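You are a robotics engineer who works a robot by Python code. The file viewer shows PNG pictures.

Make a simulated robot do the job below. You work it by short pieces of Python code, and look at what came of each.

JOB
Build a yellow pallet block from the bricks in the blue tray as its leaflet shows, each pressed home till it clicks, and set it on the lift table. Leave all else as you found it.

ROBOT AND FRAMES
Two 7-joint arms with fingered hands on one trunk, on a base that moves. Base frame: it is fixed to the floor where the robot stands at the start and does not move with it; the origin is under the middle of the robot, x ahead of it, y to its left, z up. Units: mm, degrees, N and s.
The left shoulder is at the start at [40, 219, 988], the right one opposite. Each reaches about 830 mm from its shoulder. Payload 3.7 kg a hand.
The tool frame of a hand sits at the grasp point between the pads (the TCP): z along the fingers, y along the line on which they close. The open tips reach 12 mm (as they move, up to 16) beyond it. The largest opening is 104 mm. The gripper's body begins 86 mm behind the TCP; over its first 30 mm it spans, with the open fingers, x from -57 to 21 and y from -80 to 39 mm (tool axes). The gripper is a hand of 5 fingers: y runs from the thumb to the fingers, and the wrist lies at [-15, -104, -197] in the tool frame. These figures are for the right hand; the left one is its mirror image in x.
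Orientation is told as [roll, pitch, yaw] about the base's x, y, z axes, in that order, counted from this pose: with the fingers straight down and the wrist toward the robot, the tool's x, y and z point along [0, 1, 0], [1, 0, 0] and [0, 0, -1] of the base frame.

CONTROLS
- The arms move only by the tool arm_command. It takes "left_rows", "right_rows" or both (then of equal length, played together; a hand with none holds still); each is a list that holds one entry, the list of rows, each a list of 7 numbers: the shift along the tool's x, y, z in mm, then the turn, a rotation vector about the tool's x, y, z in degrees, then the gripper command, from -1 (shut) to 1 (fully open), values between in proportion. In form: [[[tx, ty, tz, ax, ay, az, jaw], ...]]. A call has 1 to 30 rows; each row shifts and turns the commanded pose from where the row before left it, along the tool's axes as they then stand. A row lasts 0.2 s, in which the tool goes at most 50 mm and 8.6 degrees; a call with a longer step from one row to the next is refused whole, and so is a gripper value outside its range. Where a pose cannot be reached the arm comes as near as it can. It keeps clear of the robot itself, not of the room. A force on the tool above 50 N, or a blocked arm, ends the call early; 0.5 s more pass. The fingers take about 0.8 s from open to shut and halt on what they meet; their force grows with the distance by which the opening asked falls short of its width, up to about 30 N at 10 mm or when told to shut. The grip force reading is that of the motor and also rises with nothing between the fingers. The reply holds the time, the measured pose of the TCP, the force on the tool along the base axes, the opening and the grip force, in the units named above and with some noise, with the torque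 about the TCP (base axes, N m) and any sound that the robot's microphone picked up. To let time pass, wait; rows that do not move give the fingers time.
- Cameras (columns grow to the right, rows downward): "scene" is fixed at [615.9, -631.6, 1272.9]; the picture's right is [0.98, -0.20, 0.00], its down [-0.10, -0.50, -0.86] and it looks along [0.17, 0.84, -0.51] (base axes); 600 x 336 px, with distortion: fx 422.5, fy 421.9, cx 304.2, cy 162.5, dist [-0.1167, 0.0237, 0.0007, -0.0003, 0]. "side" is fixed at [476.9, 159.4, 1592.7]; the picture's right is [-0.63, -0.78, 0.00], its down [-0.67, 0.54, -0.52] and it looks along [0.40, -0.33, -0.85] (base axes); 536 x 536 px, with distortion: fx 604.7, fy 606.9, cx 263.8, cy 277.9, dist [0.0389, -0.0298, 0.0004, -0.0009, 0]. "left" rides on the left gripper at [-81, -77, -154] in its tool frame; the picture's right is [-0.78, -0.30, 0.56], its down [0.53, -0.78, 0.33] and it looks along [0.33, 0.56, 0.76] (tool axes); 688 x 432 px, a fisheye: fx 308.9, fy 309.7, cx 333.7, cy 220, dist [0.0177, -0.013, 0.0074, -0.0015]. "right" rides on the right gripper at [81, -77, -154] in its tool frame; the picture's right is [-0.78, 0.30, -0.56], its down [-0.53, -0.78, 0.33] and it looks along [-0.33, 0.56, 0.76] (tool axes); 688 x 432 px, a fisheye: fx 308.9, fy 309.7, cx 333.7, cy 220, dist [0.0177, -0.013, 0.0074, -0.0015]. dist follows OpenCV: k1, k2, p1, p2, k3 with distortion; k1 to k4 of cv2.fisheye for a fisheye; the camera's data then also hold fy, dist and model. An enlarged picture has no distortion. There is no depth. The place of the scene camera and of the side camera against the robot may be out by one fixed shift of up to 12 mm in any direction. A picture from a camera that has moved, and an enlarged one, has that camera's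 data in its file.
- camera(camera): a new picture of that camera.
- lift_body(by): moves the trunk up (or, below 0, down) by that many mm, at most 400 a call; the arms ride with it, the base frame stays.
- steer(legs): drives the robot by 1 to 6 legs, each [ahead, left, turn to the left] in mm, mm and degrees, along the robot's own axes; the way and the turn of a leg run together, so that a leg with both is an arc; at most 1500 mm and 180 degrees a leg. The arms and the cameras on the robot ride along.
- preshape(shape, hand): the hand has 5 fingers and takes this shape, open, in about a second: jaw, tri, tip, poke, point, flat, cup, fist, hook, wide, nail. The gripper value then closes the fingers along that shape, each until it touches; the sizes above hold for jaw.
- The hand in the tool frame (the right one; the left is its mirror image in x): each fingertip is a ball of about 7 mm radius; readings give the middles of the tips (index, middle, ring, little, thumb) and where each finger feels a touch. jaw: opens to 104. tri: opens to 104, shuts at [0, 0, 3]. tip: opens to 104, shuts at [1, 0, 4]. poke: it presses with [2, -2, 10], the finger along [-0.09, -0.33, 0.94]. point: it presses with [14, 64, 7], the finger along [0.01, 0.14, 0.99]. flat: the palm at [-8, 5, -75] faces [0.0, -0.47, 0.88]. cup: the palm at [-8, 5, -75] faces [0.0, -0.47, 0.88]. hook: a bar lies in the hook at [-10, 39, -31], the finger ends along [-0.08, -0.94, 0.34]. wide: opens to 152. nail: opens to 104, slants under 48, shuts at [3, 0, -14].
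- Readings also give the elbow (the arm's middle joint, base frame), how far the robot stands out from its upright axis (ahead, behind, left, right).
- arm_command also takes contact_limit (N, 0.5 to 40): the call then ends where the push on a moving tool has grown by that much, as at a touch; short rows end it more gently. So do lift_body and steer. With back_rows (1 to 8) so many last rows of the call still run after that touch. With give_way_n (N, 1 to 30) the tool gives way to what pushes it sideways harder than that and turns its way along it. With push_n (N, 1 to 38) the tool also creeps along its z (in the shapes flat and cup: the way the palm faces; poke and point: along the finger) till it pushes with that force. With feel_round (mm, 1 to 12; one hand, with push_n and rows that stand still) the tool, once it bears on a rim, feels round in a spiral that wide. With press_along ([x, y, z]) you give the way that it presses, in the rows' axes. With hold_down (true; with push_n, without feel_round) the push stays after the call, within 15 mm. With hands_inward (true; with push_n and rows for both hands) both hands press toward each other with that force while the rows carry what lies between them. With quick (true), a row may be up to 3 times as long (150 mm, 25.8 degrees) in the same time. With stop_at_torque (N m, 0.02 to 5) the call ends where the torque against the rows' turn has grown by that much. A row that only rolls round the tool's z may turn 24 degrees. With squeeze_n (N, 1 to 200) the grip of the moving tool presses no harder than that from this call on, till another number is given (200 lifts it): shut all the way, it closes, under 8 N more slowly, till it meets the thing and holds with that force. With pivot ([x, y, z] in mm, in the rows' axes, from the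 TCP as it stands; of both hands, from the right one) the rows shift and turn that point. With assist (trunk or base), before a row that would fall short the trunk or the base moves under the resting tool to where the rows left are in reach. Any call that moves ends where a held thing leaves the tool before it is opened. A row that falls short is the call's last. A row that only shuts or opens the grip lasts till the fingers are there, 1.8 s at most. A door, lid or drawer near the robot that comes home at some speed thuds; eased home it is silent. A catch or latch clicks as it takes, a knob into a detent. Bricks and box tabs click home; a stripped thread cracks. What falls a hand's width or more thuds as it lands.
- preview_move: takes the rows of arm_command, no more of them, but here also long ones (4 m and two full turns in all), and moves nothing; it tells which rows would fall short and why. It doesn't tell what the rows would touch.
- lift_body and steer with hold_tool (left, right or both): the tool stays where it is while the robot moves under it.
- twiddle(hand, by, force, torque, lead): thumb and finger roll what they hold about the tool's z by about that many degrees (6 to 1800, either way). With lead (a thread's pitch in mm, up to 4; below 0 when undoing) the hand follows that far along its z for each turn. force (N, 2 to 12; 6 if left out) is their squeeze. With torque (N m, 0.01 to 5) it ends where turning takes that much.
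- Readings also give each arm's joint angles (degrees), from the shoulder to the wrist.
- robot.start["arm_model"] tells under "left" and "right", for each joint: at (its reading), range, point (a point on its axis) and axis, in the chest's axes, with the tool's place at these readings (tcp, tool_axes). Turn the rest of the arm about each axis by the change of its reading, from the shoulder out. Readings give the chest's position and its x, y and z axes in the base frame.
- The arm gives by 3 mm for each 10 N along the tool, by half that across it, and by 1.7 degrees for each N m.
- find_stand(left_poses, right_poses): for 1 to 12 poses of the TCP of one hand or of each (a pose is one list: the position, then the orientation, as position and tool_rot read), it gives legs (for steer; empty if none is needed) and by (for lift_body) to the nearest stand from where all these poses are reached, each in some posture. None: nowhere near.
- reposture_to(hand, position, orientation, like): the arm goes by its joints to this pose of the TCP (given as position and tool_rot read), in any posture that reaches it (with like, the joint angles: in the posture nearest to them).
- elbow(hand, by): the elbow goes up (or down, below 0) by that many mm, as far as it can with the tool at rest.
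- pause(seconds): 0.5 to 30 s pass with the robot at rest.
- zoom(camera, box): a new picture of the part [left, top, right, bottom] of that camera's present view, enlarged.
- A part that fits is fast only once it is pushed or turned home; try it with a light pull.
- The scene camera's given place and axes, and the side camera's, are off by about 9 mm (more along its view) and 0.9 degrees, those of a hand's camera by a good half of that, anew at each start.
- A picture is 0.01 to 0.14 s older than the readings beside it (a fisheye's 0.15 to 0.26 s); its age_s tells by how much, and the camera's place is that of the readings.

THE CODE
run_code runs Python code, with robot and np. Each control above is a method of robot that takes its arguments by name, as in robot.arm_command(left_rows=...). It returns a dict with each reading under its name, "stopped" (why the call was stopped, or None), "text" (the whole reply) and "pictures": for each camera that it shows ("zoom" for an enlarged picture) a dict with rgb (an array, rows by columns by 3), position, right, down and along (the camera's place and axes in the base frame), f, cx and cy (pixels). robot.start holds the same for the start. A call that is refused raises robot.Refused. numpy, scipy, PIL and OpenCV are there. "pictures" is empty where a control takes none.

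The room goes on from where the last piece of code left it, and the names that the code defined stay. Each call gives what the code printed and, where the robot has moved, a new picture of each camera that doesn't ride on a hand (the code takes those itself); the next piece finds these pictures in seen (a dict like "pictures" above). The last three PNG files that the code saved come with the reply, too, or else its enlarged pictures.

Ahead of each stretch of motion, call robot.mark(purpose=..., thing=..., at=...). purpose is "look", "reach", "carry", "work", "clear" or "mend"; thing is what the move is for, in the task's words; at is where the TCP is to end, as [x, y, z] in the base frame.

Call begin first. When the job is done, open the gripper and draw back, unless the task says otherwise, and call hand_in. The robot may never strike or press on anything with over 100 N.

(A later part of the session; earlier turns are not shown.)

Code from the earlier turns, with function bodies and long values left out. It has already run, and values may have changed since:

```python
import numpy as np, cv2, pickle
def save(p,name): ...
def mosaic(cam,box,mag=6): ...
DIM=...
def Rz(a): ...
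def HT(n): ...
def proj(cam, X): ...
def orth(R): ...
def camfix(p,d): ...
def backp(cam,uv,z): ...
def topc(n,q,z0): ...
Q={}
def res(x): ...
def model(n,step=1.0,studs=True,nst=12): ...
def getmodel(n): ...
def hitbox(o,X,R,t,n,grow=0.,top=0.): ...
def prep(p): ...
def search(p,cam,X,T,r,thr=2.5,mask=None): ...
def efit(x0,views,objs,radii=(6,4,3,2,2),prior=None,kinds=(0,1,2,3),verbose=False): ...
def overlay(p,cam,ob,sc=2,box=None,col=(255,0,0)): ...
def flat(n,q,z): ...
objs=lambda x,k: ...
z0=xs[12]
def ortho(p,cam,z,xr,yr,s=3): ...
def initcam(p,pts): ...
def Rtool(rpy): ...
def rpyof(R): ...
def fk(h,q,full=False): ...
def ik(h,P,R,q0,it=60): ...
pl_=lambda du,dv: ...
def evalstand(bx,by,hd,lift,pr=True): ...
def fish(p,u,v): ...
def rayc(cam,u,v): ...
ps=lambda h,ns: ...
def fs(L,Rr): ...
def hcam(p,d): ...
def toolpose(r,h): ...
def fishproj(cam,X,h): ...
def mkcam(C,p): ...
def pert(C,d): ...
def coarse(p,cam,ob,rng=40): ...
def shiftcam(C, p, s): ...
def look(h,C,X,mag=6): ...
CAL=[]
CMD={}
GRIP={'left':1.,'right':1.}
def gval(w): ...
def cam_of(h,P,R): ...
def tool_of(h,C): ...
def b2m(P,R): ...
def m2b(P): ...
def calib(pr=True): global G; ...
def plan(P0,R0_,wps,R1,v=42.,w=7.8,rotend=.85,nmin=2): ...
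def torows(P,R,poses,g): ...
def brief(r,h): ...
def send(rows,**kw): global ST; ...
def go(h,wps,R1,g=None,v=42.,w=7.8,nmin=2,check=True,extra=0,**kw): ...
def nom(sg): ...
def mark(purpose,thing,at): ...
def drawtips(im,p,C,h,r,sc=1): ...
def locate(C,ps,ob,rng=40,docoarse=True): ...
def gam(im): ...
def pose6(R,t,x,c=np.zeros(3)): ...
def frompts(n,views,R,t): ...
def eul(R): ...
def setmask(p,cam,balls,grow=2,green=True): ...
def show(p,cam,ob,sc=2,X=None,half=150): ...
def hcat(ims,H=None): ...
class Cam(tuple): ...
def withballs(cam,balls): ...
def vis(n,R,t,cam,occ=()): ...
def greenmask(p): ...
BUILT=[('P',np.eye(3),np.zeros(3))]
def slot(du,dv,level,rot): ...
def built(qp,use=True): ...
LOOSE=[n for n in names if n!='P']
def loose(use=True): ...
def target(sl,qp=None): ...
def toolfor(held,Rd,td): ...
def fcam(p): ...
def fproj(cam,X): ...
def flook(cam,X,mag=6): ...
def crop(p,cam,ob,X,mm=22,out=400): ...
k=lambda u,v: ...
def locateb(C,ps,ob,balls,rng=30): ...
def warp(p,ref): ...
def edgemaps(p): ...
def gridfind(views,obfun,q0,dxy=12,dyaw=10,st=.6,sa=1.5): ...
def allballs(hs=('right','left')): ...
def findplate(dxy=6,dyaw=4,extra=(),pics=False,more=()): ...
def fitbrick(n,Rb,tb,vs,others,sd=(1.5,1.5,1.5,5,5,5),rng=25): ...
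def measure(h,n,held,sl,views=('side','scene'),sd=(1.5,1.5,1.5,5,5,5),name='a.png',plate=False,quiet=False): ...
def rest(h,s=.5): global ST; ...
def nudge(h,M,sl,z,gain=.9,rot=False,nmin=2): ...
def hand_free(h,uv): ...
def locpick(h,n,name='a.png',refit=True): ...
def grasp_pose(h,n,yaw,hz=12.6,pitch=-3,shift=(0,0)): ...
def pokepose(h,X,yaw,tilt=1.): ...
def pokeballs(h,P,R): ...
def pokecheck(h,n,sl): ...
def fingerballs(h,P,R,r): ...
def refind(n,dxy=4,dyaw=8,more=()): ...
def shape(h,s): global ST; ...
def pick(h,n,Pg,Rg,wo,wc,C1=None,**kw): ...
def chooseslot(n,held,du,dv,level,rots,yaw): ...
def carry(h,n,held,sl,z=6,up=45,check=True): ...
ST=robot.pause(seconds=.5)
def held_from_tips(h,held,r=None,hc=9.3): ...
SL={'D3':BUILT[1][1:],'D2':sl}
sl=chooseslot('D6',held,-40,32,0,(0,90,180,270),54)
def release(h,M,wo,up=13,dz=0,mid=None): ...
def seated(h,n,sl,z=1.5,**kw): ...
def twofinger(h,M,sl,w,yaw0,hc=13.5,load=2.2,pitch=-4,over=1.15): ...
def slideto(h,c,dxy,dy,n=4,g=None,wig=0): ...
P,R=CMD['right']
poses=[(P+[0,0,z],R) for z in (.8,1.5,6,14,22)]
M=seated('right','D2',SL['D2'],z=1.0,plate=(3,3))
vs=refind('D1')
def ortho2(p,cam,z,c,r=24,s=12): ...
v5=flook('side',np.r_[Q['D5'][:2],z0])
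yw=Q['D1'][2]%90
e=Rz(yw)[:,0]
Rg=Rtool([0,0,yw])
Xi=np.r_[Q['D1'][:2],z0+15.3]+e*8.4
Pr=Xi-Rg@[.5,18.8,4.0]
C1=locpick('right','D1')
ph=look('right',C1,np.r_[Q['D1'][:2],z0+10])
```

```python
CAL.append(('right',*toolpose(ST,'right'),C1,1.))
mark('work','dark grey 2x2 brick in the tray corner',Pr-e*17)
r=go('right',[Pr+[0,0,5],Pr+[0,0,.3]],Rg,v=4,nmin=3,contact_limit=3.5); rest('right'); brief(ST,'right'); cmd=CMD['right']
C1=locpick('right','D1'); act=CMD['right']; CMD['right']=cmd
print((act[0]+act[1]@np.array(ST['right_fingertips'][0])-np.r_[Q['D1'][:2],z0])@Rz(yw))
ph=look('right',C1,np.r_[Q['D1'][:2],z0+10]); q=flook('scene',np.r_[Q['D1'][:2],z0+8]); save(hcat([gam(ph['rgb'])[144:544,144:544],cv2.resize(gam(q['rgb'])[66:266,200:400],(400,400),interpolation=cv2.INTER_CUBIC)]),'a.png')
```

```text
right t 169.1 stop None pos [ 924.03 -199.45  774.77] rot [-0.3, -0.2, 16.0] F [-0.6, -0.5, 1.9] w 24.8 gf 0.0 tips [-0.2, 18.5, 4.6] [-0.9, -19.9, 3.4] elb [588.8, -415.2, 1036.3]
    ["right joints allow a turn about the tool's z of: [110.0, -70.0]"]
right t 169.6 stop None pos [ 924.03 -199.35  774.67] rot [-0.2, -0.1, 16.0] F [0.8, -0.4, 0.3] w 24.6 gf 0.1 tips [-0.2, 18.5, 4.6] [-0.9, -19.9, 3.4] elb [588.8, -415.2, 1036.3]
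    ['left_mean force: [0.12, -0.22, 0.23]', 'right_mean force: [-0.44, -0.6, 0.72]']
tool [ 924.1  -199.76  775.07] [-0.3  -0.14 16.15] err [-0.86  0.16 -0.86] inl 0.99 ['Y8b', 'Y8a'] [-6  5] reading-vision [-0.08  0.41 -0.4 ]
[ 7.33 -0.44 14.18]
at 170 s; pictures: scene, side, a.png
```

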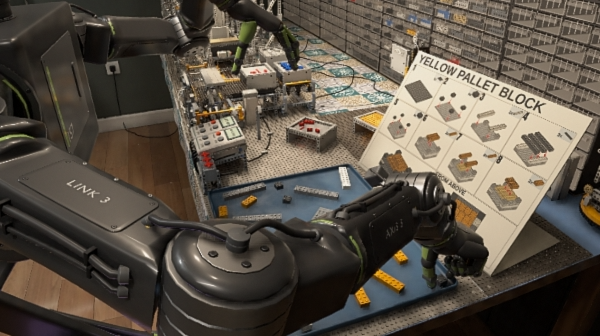

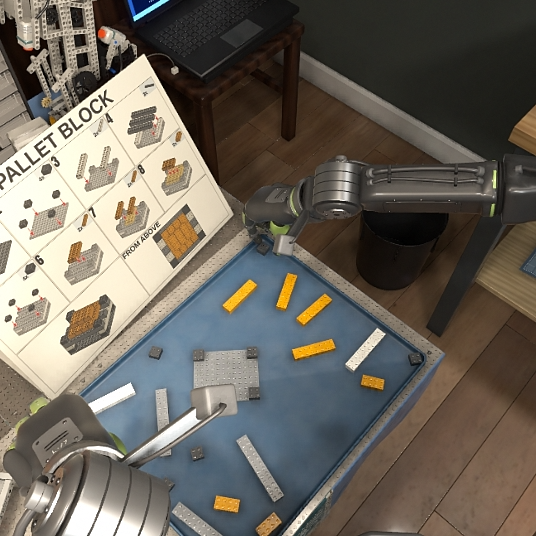

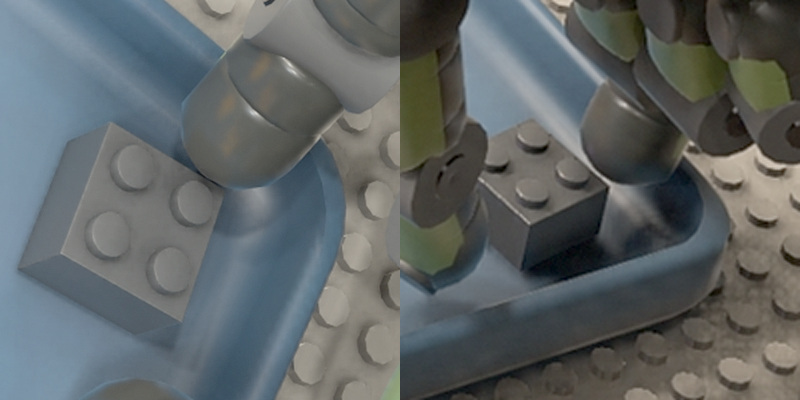

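```python
greenmask(ph); old=Q['D1'].copy()
Cc=cam_of('right',*b2m(*toolpose(ST,'right')))
Q['D1'][:2]-=e[:2]*7
CMD['right']=act
vs=refind('D1',6,14,more=[(ph,withballs(mkcam(C1,ph),fingerballs('right',*act,ST)))]); CMD['right']=cmd
print((Q['D1']-old)[:2]@Rz(yw)[:2,:2])
save(hcat([crop(p,c,[flat('D1',Q['D1'],z0)],np.r_[Q['D1'][:2],z0+6],26) for p,c in vs]),'a.png')
```

```text
D1 [ 927.64 -192.3  -162.88] moved [-0.44  6.18  0.62] 0.82 266
[-5.67  6.05]
at 170 s; pictures: a.png
```

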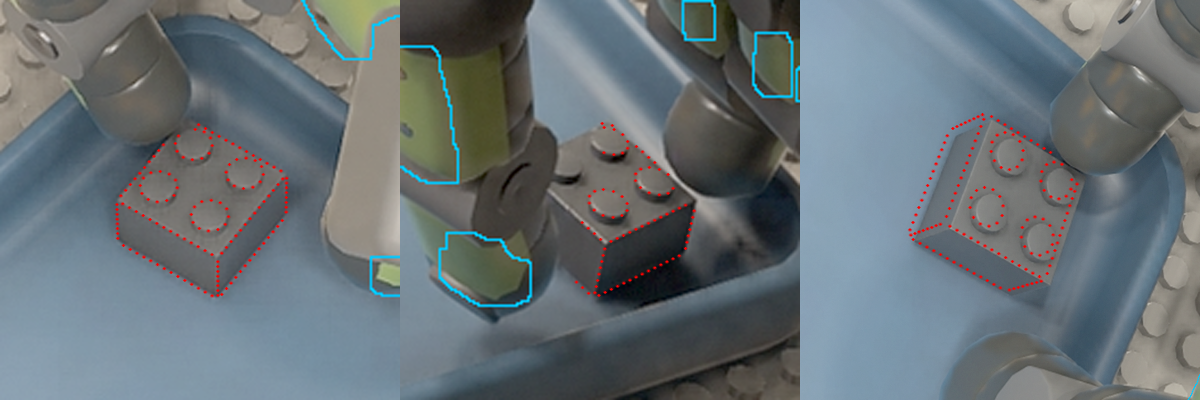

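```python
n_=Rz(yw)[:,1]; B=np.r_[Q['D1'][:2],z0]; tip=Rg@[.3,18.5,4.2]
pts=[B+e*13+n_*-3+[0,0,14.6],B+e*12.8+[0,0,13.5],B+e*10+[0,0,11.5],B+e*6+[0,0,11],B+e*2+[0,0,11],B+e*0+[0,0,11],B+e*4+[0,0,13],B+e*7+[0,0,15]]
poses=[(X-tip,Rg) for X in pts]
r=send({'right':torows(*act,poses,gval(24))},contact_limit=5); CMD['right']=poses[-1] if not r['stopped'] else b2m(*toolpose(r,'right')); rest('right')
Q['D1'][:2]-=e[:2]*12
vs=refind('D1',7,20)
C1=locpick('right','D1',name='b.png')
```

```text
right t 171.5 stop None pos [ 917.23 -195.16  773.16] rot [-0.2, -0.2, 16.6] F [0.0, -0.8, -0.6] w 24.6 gf 0.0 tips [-0.2, 18.5, 4.6] [-0.9, -19.9, 3.4] elb [583.3, -419.0, 1039.1]
    ["right joints allow a turn about the tool's z of: [110.0, -70.0]"]
D1 [ 911.67 -189.6  -164.61] moved [-4.46  6.11 -1.73] 0.93 165
tool [ 916.77 -195.62  774.03] [ 0.13 -0.14 17.1 ] err [ 0.07  0.24 -1.5 ] inl 0.83 ['Y8b', 'Y8a'] [9 0] reading-vision [ 0.15  0.36 -0.97]
at 172 s; pictures: scene, side, b.png
```

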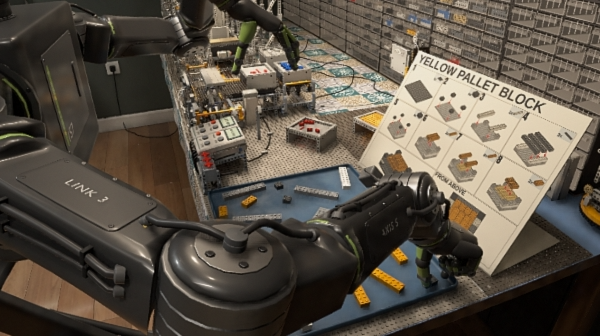

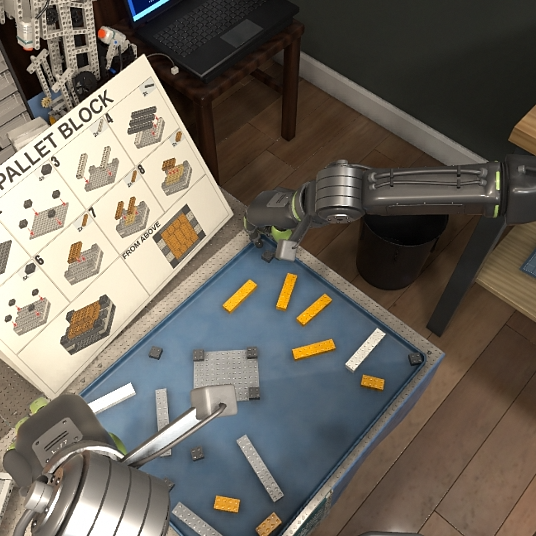

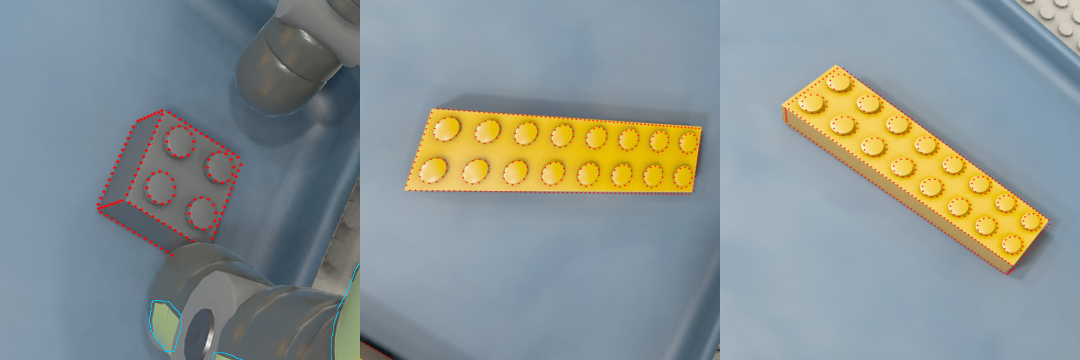

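```python
lib25=r'''
def pick2(h,n,Pg,Rg,wo,wc,sq=2.5,C1=None):
    if C1 is not None: CAL.append((h,*toolpose(ST,h),C1,1.))
    P,R=CMD[h]; mid=np.r_[Pg[:2],max(P[2]-2,Pg[2]+3)]
    poses=plan(P,R,[mid,Pg+[0,0,2.5],Pg],Rg,v=4,nmin=3); k=len(poses); poses+=[poses[-1]]*3
    r=send({h:torows(P,R,poses,[gval(wo)]*(k+1)+[gval(wc)]*2)},squeeze_n=sq); CMD[h]=poses[-1] if not r['stopped'] else b2m(*toolpose(r,h))
    return r
'''
exec(lib25)
Pg,Rg=grasp_pose('right','D1',Q['D1'][2]%90,hz=13.6,pitch=0.3)
mark('reach','dark grey 2x2 brick',Pg)
r=pick2('right','D1',Pg,Rg,24,8,C1=C1)
rest('right'); brief(ST,'right')
```

```text
right t 174.8 stop None pos [ 910.52 -189.16  772.06] rot [-0.1, -0.1, 15.0] F [0.8, -0.4, 1.7] w 9.3 gf 2.3 tips [1.4, 7.0, 3.8] [-0.1, -10.9, 1.4] elb [581.7, -415.6, 1036.9]
    ['left_mean force: [-0.03, -0.16, -0.2]', 'right_mean force: [0.3, -0.61, 1.37]', 'right_touch: [[0.7, 6.0, 6.0], -, -, -, -]', "right joints allow a turn about the tool's z of: [110.0, -80.0]"]
right t 175.3 stop None pos [ 910.42 -189.16  771.86] rot [-0.2, -0.1, 15.0] F [0.5, -2.5, 6.1] w 9.2 gf 2.2 tips [1.4, 7.0, 3.8] [-0.1, -10.9, 1.4] elb [584.5, -418.5, 1039.3]
    ['left_mean force: [0.31, 0.28, 0.05]', 'right_mean force: [0.34, -1.53, 4.12]']
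at 175 s; pictures: scene, side
```

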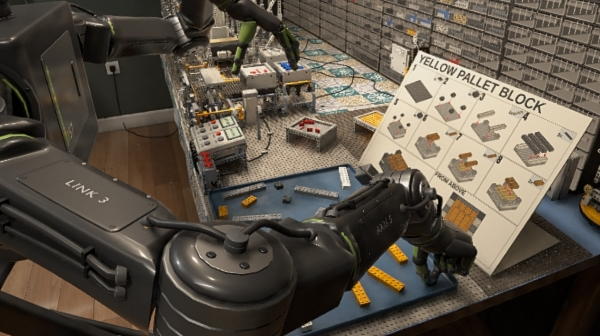

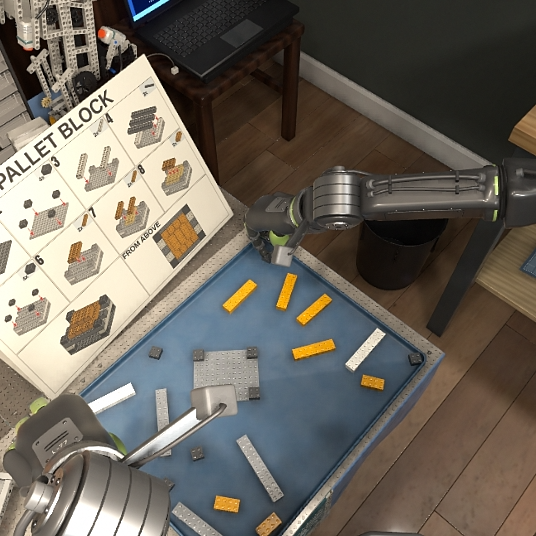

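```python
cmd=CMD['right']; CMD['right']=(cmd[0]+[0,0,2],cmd[1])
M=measure('right','D1',(Rg.T@Rz(Q['D1'][2]),np.array([0,-1.5,15.5])),sl) if False else None
Cc=cam_of('right',*CMD['right']); ph=look('right',Cc,np.r_[Q['D1'][:2],z0+10]); q=flook('scene',np.r_[Q['D1'][:2],z0+8]); CMD['right']=cmd
save(hcat([gam(ph['rgb'])[144:544,144:544],cv2.resize(gam(q['rgb'])[66:266,200:400],(400,400),interpolation=cv2.INTER_CUBIC)]),'a.png')
```

```text
at 175 s; pictures: a.png
```

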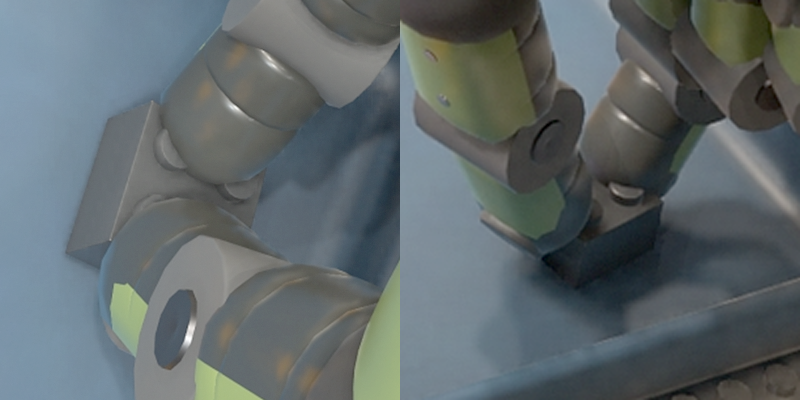

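```python
mark('mend','dark grey 2x2 brick',Pg-[0,0,2])
P,R=CMD['right']
poses=[(P+[0,0,2],R),(P+[0,0,2],R),(P,R),(P-[0,0,1.5],R),(P-[0,0,2.4],R),(P-[0,0,2.4],R),(P-[0,0,2.4],R)]
r=send({'right':torows(P,R,poses,[gval(16)]+[gval(24)]*6)}); CMD['right']=cmd=poses[-1]
```

```text
right t 177.2 stop None pos [ 912.23 -192.76  768.96] rot [-0.2, 0.0, 14.7] F [1.8, -2.8, 2.5] w 23.7 gf 0.1 tips [0.4, 18.9, 3.3] [-0.9, -20.1, 3.2] elb [582.9, -416.8, 1036.1]
    ['left_mean force: [0.53, 0.32, 0.21]', 'right_mean force: [1.19, -2.88, 4.07]', "right joints allow a turn about the tool's z of: [110.0, -80.0]"]
at 177 s; pictures: scene, side
```

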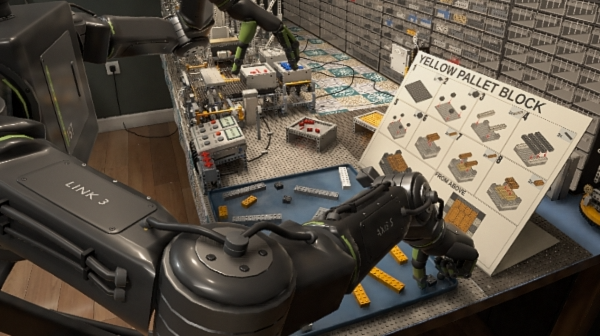

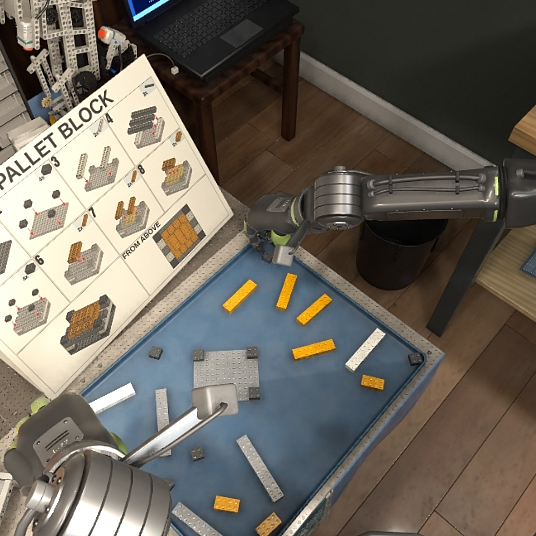

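```python
r=send({'right':torows(*cmd,[cmd]*3,gval(8))},squeeze_n=2.5)
Cc=cam_of('right',cmd[0]+[0,0,2],cmd[1]); ph=look('right',Cc,np.r_[Q['D1'][:2],z0+10]); q=flook('scene',np.r_[Q['D1'][:2],z0+8])
save(hcat([gam(ph['rgb'])[144:544,144:544],cv2.resize(gam(q['rgb'])[66:266,200:400],(400,400),interpolation=cv2.INTER_CUBIC)]),'a.png')
```

```text
right t 178.7 stop None pos [ 911.52 -191.66  770.06] rot [-0.2, 0.2, 14.9] F [1.5, -2.8, 2.0] w 9.3 gf 2.5 tips [1.1, 8.3, 4.5] [0.2, -12.8, 2.7] elb [586.3, -419.2, 1035.6]
    ['left_mean force: [-0.04, -0.24, 0.0]', 'right_mean force: [1.25, -3.22, 4.55]', 'right_touch: [[1.0, 6.3, 4.0], -, -, -, [0.6, -9.7, 3.1]]', "right joints allow a turn about the tool's z of: [110.0, -80.0]"]
at 179 s; pictures: scene, side, a.png
```

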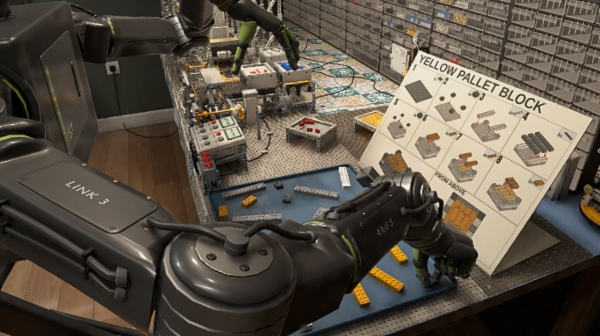

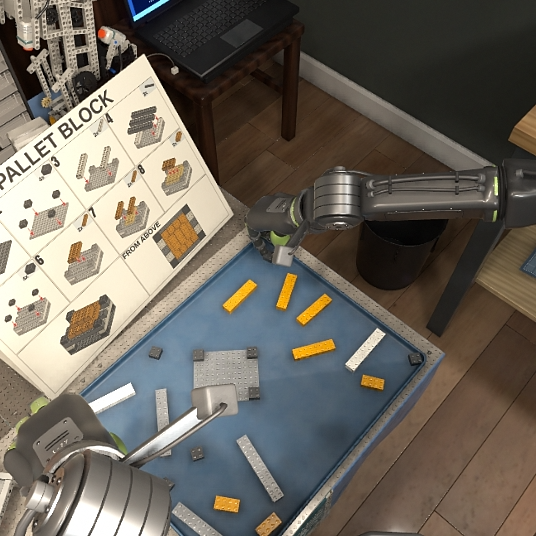

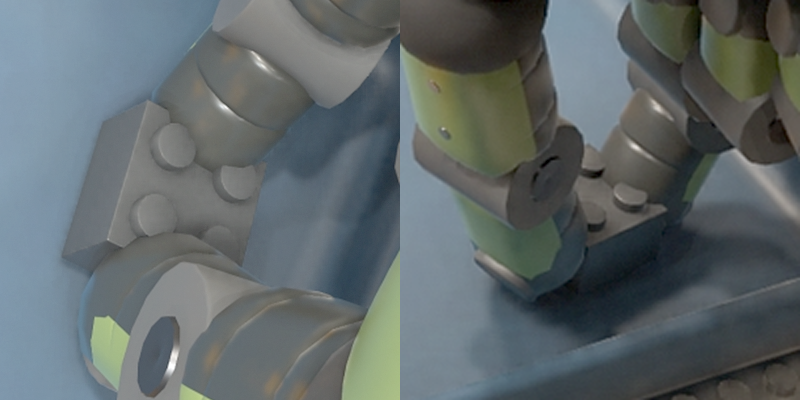

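```python
LOOSE.remove('D1')
P,R=CMD['right']
held=held_from_tips('right',(R.T@Rz(Q['D1'][2]),None),hc=8.2)
sl=chooseslot('D1',held,40,32,0,(0,90,180,270),54)
mark('carry','dark grey 2x2 brick',toolfor(held,*target(sl))[0])
r=carry('right','D1',held,sl,z=7.5); brief(ST,'right')
M=measure('right','D1',held_from_tips('right',held,hc=8.2),sl)
```

```text
right t 181.5 stop None pos [785.72  43.24 776.86] rot [0.0, -2.2, 51.6] F [0.8, -0.2, -0.4] w 9.3 gf 2.5 tips [0.9, 8.5, 4.1] [0.2, -12.8, 2.7] elb [626.1, -334.4, 1023.1]
    ['right_touch: [[0.9, 6.0, 4.4], -, -, -, [-0.4, -10.2, 2.7]]', "right joints allow a turn about the tool's z of: [160.0, -110.0]"]
right t 182.0 stop None pos [785.72  43.14 776.86] rot [0.1, -2.2, 51.7] F [0.8, -0.1, -0.3] w 9.3 gf 2.9 tips [0.9, 8.5, 4.1] [0.2, -12.8, 2.7] elb [626.3, -334.8, 1026.9]
    ['left_mean force: [0.05, -0.25, -0.4]', 'right_mean force: [-0.1, -0.15, -0.27]', 'right_touch: [[0.7, 6.6, 3.3], -, -, -, [-0.7, -9.8, 2.8]]']
tool [786.73  42.89 778.23] [-0.   -2.35 51.74] err [ 1.66  1.4  -0.69] inl 0.74 [-1  9]
brick off (u,v,z) [ 1.47 -0.39  7.52] rot [ 1.1  -1.98 -0.42] inl 0.77 [(70, 73), (41, 47)] sd [0.08 0.04 0.1  0.43 0.42 0.3 ] slip [-0.62 -0.27  0.5  -2.59  0.59  0.82]
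   tips in brick [array([-10.63,   0.55,   7.8 ]), array([10.72,  0.24,  7.59])]
at 182 s; pictures: scene, side, a.png
```

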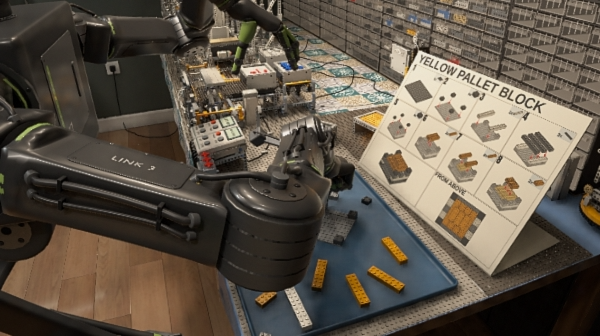

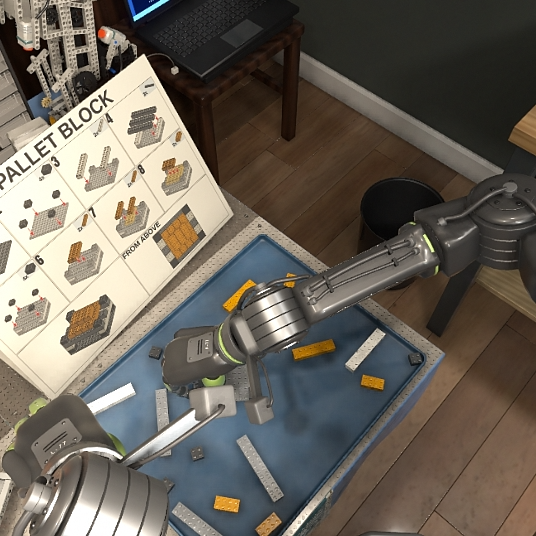

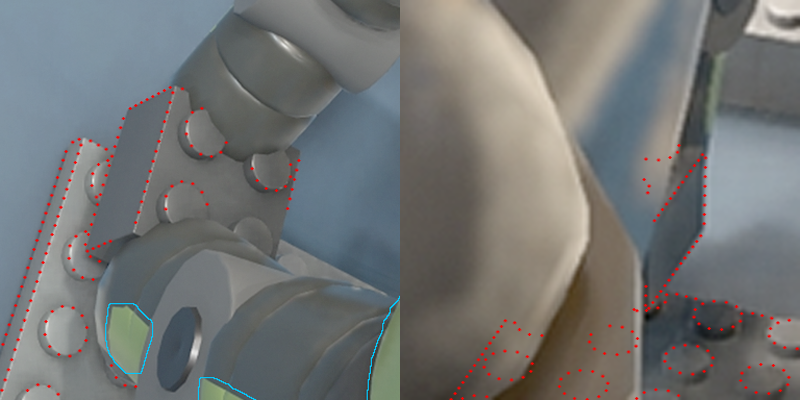

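```python
nudge('right',M,sl,4.6,gain=.8,rot=True,nmin=3)
M=measure('right','D1',M['held'],sl)
```

```text
right t 182.9 stop None pos [788.13  40.64 775.26] rot [1.0, -4.1, 52.0] F [-0.4, 0.3, -0.4] w 9.3 gf 2.6 tips [0.9, 8.5, 4.1] [0.2, -12.8, 2.7] elb [619.1, -338.9, 1017.5]
    ['right_touch: [[0.8, 5.8, 3.8], -, -, -, [-0.6, -10.7, 3.1]]', "right joints allow a turn about the tool's z of: [170.0, -110.0]"]
tool [787.23  40.59 775.52] [ 0.98 -4.18 52.07] err [ 1.49 -1.08  0.16] inl 0.74 [-10  -4]
brick off (u,v,z) [ 0.22 -1.92  4.78] rot [ 0.19 -0.07  0.01] inl 0.74 [(69, 73), (35, 46)] sd [0.1  0.05 0.12 0.45 0.43 0.3 ] slip [-0.04 -0.    0.02  0.03 -0.01  0.02]
   tips in brick [array([-10.66,   0.58,   7.77]), array([10.7 ,  0.27,  7.58])]
at 183 s; pictures: scene, side, a.png
```

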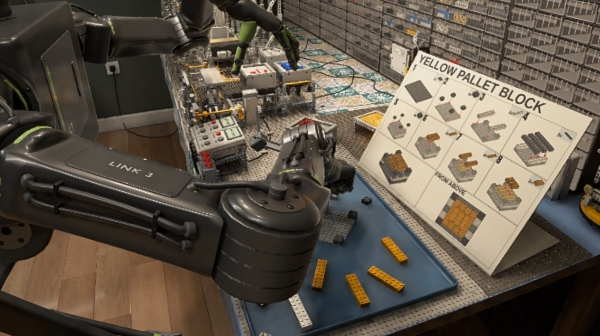

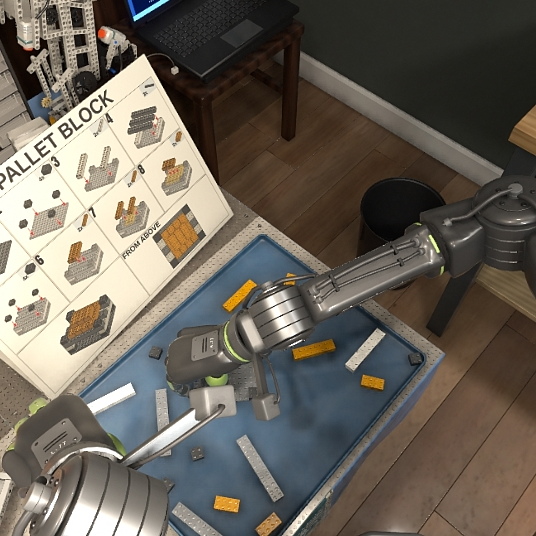

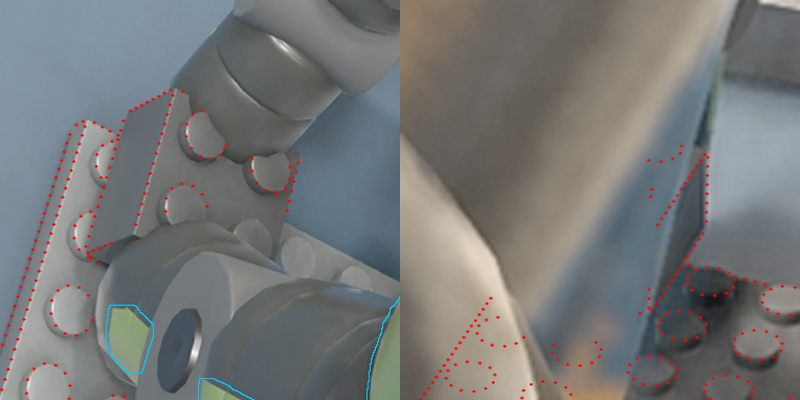

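```python
import inspect
import linecache, dis, types
def _names(c):
    s=set(c.co_names)
    for x in c.co_consts:
        if isinstance(x,types.CodeType): s|=_names(x)
    return s
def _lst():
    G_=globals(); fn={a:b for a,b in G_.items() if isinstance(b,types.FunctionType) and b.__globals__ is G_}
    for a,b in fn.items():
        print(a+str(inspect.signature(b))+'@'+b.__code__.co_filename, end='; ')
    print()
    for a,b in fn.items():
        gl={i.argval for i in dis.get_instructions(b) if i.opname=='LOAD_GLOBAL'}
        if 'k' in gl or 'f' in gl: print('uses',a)
_lst()
print(Q); print(DIM); print(LOOSE); print([(b[0],np.round(b[2],1)) for b in BUILT]); print(SL); print(sl)
print({a:(np.round(b,2) if isinstance(b,np.ndarray) else type(b)) for a,b in M.items()})
print(CMD, GRIP)
print(ST['text'])
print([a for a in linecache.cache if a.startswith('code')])
```

```text
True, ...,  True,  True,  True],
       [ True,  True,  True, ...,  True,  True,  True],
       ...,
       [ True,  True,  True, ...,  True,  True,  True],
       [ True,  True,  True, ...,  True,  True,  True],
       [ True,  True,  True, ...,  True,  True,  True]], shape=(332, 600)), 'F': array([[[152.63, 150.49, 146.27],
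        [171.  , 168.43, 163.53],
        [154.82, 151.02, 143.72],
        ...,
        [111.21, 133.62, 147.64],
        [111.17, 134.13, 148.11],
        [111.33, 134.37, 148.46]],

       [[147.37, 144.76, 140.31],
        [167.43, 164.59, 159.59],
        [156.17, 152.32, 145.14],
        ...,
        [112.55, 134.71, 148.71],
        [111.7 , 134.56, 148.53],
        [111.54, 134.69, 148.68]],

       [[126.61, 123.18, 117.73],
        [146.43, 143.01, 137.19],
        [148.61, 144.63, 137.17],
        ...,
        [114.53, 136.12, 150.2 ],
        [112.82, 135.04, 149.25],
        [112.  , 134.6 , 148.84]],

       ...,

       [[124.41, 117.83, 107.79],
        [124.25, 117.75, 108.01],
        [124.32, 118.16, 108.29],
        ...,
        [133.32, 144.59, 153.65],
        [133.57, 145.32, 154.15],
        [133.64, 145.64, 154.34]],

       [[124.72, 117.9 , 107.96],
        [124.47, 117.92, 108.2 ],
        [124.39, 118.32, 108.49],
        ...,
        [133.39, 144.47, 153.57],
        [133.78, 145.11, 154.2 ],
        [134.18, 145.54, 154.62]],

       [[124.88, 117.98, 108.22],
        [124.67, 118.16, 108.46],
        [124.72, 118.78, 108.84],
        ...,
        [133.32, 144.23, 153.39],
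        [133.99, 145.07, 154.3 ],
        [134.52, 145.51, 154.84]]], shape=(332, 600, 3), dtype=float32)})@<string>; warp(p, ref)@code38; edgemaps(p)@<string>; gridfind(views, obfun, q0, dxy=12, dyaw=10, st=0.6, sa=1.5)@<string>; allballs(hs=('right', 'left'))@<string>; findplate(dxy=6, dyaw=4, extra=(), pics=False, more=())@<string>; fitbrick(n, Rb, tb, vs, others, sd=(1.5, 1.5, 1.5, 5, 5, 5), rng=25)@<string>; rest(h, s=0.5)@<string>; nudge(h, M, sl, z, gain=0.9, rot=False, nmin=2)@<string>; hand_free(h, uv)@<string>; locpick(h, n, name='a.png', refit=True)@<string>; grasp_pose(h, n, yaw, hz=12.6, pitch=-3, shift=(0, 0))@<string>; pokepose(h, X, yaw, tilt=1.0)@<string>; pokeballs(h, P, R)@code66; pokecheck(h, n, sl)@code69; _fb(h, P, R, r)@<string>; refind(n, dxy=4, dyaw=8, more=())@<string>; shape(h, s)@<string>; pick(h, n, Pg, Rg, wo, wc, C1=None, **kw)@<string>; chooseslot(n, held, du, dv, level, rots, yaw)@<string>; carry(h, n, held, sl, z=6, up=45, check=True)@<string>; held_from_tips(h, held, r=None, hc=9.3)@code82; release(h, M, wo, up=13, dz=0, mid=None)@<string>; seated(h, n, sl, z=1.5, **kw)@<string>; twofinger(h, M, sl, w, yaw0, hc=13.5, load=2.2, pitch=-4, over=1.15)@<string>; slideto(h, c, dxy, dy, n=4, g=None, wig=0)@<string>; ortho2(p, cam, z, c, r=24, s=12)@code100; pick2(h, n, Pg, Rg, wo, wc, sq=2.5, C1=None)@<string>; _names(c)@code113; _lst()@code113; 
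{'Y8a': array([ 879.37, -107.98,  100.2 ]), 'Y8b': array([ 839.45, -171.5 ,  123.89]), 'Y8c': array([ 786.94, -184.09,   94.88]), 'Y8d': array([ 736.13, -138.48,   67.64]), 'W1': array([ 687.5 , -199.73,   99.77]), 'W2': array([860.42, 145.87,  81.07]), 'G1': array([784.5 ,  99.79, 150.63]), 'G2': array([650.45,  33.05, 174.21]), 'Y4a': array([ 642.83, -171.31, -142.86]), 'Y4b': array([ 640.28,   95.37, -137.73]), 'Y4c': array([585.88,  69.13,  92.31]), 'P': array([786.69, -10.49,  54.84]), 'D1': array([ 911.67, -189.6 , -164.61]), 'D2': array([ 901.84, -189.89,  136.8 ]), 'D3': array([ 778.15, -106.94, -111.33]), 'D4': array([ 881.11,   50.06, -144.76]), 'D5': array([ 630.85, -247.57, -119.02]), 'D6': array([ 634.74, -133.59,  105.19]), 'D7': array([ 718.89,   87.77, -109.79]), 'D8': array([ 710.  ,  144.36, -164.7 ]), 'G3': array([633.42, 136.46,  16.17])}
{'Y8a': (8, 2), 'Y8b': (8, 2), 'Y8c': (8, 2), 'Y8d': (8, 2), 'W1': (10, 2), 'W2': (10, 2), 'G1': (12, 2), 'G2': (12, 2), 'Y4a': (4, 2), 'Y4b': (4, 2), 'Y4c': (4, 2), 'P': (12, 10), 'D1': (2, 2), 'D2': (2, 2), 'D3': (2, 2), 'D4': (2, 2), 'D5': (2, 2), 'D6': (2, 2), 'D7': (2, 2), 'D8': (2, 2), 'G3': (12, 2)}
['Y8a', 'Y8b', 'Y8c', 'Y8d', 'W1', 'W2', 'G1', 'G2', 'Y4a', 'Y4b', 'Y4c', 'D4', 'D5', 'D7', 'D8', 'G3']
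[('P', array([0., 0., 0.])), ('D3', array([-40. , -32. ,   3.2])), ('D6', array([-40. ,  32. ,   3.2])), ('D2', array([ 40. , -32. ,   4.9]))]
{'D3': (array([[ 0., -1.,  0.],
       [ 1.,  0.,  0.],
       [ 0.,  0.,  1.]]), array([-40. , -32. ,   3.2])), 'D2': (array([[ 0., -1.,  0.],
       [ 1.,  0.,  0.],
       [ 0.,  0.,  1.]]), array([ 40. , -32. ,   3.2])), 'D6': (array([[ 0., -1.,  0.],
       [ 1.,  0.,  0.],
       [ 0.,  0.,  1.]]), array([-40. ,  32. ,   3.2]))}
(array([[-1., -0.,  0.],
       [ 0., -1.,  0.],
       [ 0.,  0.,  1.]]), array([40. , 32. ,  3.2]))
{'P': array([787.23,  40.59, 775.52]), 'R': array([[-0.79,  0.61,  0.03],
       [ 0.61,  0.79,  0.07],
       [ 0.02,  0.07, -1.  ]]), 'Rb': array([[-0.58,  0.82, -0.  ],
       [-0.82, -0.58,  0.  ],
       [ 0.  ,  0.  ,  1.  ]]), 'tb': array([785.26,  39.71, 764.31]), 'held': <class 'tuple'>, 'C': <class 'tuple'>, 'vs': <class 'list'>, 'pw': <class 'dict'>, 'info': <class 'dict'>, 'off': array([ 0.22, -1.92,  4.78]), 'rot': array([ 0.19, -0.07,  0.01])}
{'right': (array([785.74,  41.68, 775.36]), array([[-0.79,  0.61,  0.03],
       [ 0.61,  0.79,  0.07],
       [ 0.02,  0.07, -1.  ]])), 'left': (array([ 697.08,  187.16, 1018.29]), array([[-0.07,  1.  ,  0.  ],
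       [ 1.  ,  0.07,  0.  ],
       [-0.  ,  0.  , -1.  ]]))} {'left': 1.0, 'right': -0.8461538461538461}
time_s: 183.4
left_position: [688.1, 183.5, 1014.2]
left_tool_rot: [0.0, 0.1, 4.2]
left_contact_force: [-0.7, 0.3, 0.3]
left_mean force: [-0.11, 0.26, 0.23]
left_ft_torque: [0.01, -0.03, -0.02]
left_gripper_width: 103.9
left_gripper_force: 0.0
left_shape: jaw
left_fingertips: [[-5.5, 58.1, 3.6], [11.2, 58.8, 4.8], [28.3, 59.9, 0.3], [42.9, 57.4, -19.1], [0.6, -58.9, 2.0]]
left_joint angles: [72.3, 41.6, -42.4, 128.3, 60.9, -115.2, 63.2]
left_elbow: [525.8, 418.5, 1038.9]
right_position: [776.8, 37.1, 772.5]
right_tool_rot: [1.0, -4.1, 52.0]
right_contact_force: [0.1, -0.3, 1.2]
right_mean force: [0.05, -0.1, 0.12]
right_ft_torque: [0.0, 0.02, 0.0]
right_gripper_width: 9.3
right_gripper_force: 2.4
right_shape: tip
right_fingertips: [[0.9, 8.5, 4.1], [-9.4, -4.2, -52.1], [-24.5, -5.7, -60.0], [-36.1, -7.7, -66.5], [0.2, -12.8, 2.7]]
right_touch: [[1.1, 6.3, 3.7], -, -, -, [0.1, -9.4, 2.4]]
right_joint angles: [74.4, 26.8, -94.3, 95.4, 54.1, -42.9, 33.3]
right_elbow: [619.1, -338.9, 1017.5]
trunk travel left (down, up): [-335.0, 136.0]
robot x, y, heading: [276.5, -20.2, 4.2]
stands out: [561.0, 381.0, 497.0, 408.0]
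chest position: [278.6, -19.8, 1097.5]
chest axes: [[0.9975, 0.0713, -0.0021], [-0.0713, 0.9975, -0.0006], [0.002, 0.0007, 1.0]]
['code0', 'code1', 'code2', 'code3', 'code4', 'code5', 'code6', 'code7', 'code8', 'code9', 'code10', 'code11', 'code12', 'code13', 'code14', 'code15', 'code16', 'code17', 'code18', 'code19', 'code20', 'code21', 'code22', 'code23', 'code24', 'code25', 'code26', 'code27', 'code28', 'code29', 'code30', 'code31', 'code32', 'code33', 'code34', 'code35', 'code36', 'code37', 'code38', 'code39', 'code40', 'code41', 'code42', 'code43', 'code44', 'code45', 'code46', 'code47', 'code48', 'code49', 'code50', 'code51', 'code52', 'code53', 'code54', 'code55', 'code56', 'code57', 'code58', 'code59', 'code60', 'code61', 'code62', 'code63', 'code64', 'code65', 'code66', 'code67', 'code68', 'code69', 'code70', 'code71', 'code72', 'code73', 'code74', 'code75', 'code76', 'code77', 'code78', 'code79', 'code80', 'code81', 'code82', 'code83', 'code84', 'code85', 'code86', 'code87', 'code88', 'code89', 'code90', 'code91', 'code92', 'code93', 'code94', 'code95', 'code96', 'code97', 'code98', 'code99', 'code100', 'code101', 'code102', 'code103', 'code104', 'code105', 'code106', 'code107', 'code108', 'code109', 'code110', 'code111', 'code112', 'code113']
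at 183 s; pictures: none, as the robot has not moved
```

```python
import re
def src(name):
    out=None
    for i in range(0,200):
        key='code%d'%i
        if key not in linecache.cache: continue
        L=linecache.getlines(key)
        for j,l in enumerate(L):
            if re.match(r"(.*''')?def %s\("%name,l):
                e=j+1
                while e<len(L) and (L[e].startswith((' ','\t')) or L[e].strip()==''): e+=1
                out=(key,''.join(L[j:e]).rstrip())
    return out
for nm in 'gval cam_of tool_of b2m m2b plan torows brief send go rest shape look flook slot target toolfor chooseslot carry measure nudge release seated fitbrick'.split():
    s_=src(nm); print('#',s_[0] if s_ else nm+' none'); print(s_[1] if s_ else '')
```

```text
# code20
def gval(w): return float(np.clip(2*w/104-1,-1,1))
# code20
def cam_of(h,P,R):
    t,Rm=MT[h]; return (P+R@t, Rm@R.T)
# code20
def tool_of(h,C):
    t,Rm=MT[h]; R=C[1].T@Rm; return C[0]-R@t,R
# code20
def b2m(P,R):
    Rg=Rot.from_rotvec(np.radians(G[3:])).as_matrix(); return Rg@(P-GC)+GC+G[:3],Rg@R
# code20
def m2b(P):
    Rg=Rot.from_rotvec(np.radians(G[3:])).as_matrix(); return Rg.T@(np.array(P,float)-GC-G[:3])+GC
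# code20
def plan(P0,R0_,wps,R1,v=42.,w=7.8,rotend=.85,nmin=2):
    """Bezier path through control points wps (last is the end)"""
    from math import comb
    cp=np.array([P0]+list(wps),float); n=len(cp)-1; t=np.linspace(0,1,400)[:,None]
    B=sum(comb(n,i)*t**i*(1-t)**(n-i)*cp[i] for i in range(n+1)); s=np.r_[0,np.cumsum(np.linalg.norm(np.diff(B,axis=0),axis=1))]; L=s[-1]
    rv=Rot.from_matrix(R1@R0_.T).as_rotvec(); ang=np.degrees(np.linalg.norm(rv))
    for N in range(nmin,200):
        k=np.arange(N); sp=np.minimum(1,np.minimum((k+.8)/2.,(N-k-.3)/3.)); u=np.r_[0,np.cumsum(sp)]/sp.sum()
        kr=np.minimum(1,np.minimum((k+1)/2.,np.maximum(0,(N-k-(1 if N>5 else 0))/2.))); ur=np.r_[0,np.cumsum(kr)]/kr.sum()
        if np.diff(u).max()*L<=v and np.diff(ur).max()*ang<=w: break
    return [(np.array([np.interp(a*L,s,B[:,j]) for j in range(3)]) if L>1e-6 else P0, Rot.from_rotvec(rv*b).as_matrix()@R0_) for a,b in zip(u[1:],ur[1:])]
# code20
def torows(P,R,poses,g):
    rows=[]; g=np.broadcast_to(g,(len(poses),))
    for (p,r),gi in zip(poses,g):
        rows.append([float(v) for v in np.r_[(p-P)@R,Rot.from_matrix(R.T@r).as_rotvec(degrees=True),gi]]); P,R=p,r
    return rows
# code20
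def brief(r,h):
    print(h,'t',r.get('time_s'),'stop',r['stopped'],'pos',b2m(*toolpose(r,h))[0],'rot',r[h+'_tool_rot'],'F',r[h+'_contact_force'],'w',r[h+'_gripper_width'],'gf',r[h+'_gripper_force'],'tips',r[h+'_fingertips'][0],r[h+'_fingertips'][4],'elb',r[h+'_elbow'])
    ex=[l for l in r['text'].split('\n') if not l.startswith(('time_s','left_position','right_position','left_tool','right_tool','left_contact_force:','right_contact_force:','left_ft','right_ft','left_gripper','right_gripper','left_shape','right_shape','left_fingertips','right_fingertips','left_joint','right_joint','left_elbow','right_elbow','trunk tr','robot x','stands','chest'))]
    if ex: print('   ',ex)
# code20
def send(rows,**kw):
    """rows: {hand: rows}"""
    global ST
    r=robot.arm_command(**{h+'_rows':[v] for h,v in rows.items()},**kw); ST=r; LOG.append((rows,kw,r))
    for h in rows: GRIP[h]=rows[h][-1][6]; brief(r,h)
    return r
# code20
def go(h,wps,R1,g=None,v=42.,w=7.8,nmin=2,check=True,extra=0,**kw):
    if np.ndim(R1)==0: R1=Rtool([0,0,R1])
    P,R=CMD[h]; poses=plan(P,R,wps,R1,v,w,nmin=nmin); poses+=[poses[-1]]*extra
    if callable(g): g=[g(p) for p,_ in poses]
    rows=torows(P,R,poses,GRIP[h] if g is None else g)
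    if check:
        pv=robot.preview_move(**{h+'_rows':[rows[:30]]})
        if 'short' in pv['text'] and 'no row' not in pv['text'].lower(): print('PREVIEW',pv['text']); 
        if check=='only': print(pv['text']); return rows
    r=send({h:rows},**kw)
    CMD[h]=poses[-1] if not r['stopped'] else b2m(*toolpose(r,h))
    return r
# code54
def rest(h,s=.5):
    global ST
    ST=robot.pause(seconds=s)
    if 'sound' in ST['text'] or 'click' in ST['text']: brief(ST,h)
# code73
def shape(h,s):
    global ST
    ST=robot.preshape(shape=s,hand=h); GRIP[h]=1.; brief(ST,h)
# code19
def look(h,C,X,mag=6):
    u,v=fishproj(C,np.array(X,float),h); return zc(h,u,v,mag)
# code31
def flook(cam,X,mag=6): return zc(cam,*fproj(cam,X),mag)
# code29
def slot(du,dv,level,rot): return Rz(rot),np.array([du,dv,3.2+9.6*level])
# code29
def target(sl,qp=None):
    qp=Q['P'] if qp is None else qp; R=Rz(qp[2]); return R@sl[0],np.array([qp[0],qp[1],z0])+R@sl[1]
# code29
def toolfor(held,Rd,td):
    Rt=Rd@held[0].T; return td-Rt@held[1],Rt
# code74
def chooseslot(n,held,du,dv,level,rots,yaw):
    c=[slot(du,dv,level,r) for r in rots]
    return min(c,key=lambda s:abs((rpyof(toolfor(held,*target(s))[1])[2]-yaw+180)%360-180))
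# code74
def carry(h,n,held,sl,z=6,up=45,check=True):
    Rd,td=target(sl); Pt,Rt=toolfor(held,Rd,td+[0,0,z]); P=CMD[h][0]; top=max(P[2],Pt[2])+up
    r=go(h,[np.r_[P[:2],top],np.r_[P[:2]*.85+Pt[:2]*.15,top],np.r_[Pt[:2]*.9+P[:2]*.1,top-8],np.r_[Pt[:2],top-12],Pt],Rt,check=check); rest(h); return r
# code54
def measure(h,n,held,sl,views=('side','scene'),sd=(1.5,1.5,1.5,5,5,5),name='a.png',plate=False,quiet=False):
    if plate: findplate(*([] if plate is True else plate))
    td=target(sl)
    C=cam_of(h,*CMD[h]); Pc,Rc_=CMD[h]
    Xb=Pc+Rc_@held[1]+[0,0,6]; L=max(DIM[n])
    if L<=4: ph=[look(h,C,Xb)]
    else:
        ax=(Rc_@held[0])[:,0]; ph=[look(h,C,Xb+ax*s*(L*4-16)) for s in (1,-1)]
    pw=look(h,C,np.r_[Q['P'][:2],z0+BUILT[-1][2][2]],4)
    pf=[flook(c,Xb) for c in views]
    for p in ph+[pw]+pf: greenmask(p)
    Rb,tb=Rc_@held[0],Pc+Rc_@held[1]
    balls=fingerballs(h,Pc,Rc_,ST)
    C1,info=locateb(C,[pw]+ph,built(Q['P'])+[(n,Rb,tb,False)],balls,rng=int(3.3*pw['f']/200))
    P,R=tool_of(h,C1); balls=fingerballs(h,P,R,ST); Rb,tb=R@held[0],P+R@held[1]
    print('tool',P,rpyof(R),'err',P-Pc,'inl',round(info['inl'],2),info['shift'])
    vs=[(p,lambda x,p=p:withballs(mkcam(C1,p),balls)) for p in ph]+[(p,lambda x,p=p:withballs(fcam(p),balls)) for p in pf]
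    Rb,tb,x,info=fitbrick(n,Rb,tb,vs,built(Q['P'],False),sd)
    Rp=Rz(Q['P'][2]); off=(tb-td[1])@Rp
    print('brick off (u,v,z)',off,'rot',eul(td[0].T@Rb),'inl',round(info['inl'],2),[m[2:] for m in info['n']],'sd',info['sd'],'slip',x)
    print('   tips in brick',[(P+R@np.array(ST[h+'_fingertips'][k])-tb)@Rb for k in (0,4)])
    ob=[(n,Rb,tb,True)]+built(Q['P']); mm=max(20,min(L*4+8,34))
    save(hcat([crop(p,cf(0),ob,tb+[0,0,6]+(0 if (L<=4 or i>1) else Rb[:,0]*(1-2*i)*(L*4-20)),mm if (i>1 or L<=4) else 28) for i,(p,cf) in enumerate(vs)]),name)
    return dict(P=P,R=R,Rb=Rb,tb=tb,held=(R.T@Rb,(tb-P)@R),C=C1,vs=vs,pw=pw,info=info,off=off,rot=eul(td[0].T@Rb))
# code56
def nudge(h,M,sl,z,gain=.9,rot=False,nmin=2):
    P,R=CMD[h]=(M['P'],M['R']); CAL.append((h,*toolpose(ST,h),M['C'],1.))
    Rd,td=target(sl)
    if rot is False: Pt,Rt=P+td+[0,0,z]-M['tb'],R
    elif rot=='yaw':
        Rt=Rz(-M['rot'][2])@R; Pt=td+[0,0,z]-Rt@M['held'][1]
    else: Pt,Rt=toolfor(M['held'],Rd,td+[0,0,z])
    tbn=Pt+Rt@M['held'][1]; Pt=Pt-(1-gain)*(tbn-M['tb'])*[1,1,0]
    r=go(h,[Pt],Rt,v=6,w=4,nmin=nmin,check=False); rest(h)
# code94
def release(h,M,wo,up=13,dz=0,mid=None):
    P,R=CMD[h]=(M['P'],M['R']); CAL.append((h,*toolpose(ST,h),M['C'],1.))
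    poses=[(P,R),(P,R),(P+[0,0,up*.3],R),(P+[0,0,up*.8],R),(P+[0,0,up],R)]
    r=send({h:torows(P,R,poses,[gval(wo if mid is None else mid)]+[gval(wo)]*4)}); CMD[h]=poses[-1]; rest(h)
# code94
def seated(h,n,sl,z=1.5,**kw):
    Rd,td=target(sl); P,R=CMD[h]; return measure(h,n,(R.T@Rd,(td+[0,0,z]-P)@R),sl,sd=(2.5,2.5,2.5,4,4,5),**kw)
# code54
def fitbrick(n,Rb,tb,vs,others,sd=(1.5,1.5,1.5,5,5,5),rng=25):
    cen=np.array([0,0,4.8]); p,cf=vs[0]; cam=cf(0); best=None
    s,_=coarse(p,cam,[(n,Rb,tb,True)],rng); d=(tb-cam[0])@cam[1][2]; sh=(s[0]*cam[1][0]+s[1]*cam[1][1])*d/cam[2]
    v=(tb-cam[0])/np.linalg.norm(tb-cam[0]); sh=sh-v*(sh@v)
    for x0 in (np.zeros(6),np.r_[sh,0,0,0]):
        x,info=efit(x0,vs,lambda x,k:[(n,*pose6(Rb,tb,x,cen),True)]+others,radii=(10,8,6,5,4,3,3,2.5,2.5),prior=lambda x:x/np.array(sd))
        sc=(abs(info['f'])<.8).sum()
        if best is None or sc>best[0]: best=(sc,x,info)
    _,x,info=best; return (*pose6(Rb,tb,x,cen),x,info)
at 183 s; pictures: none, as the robot has not moved
```

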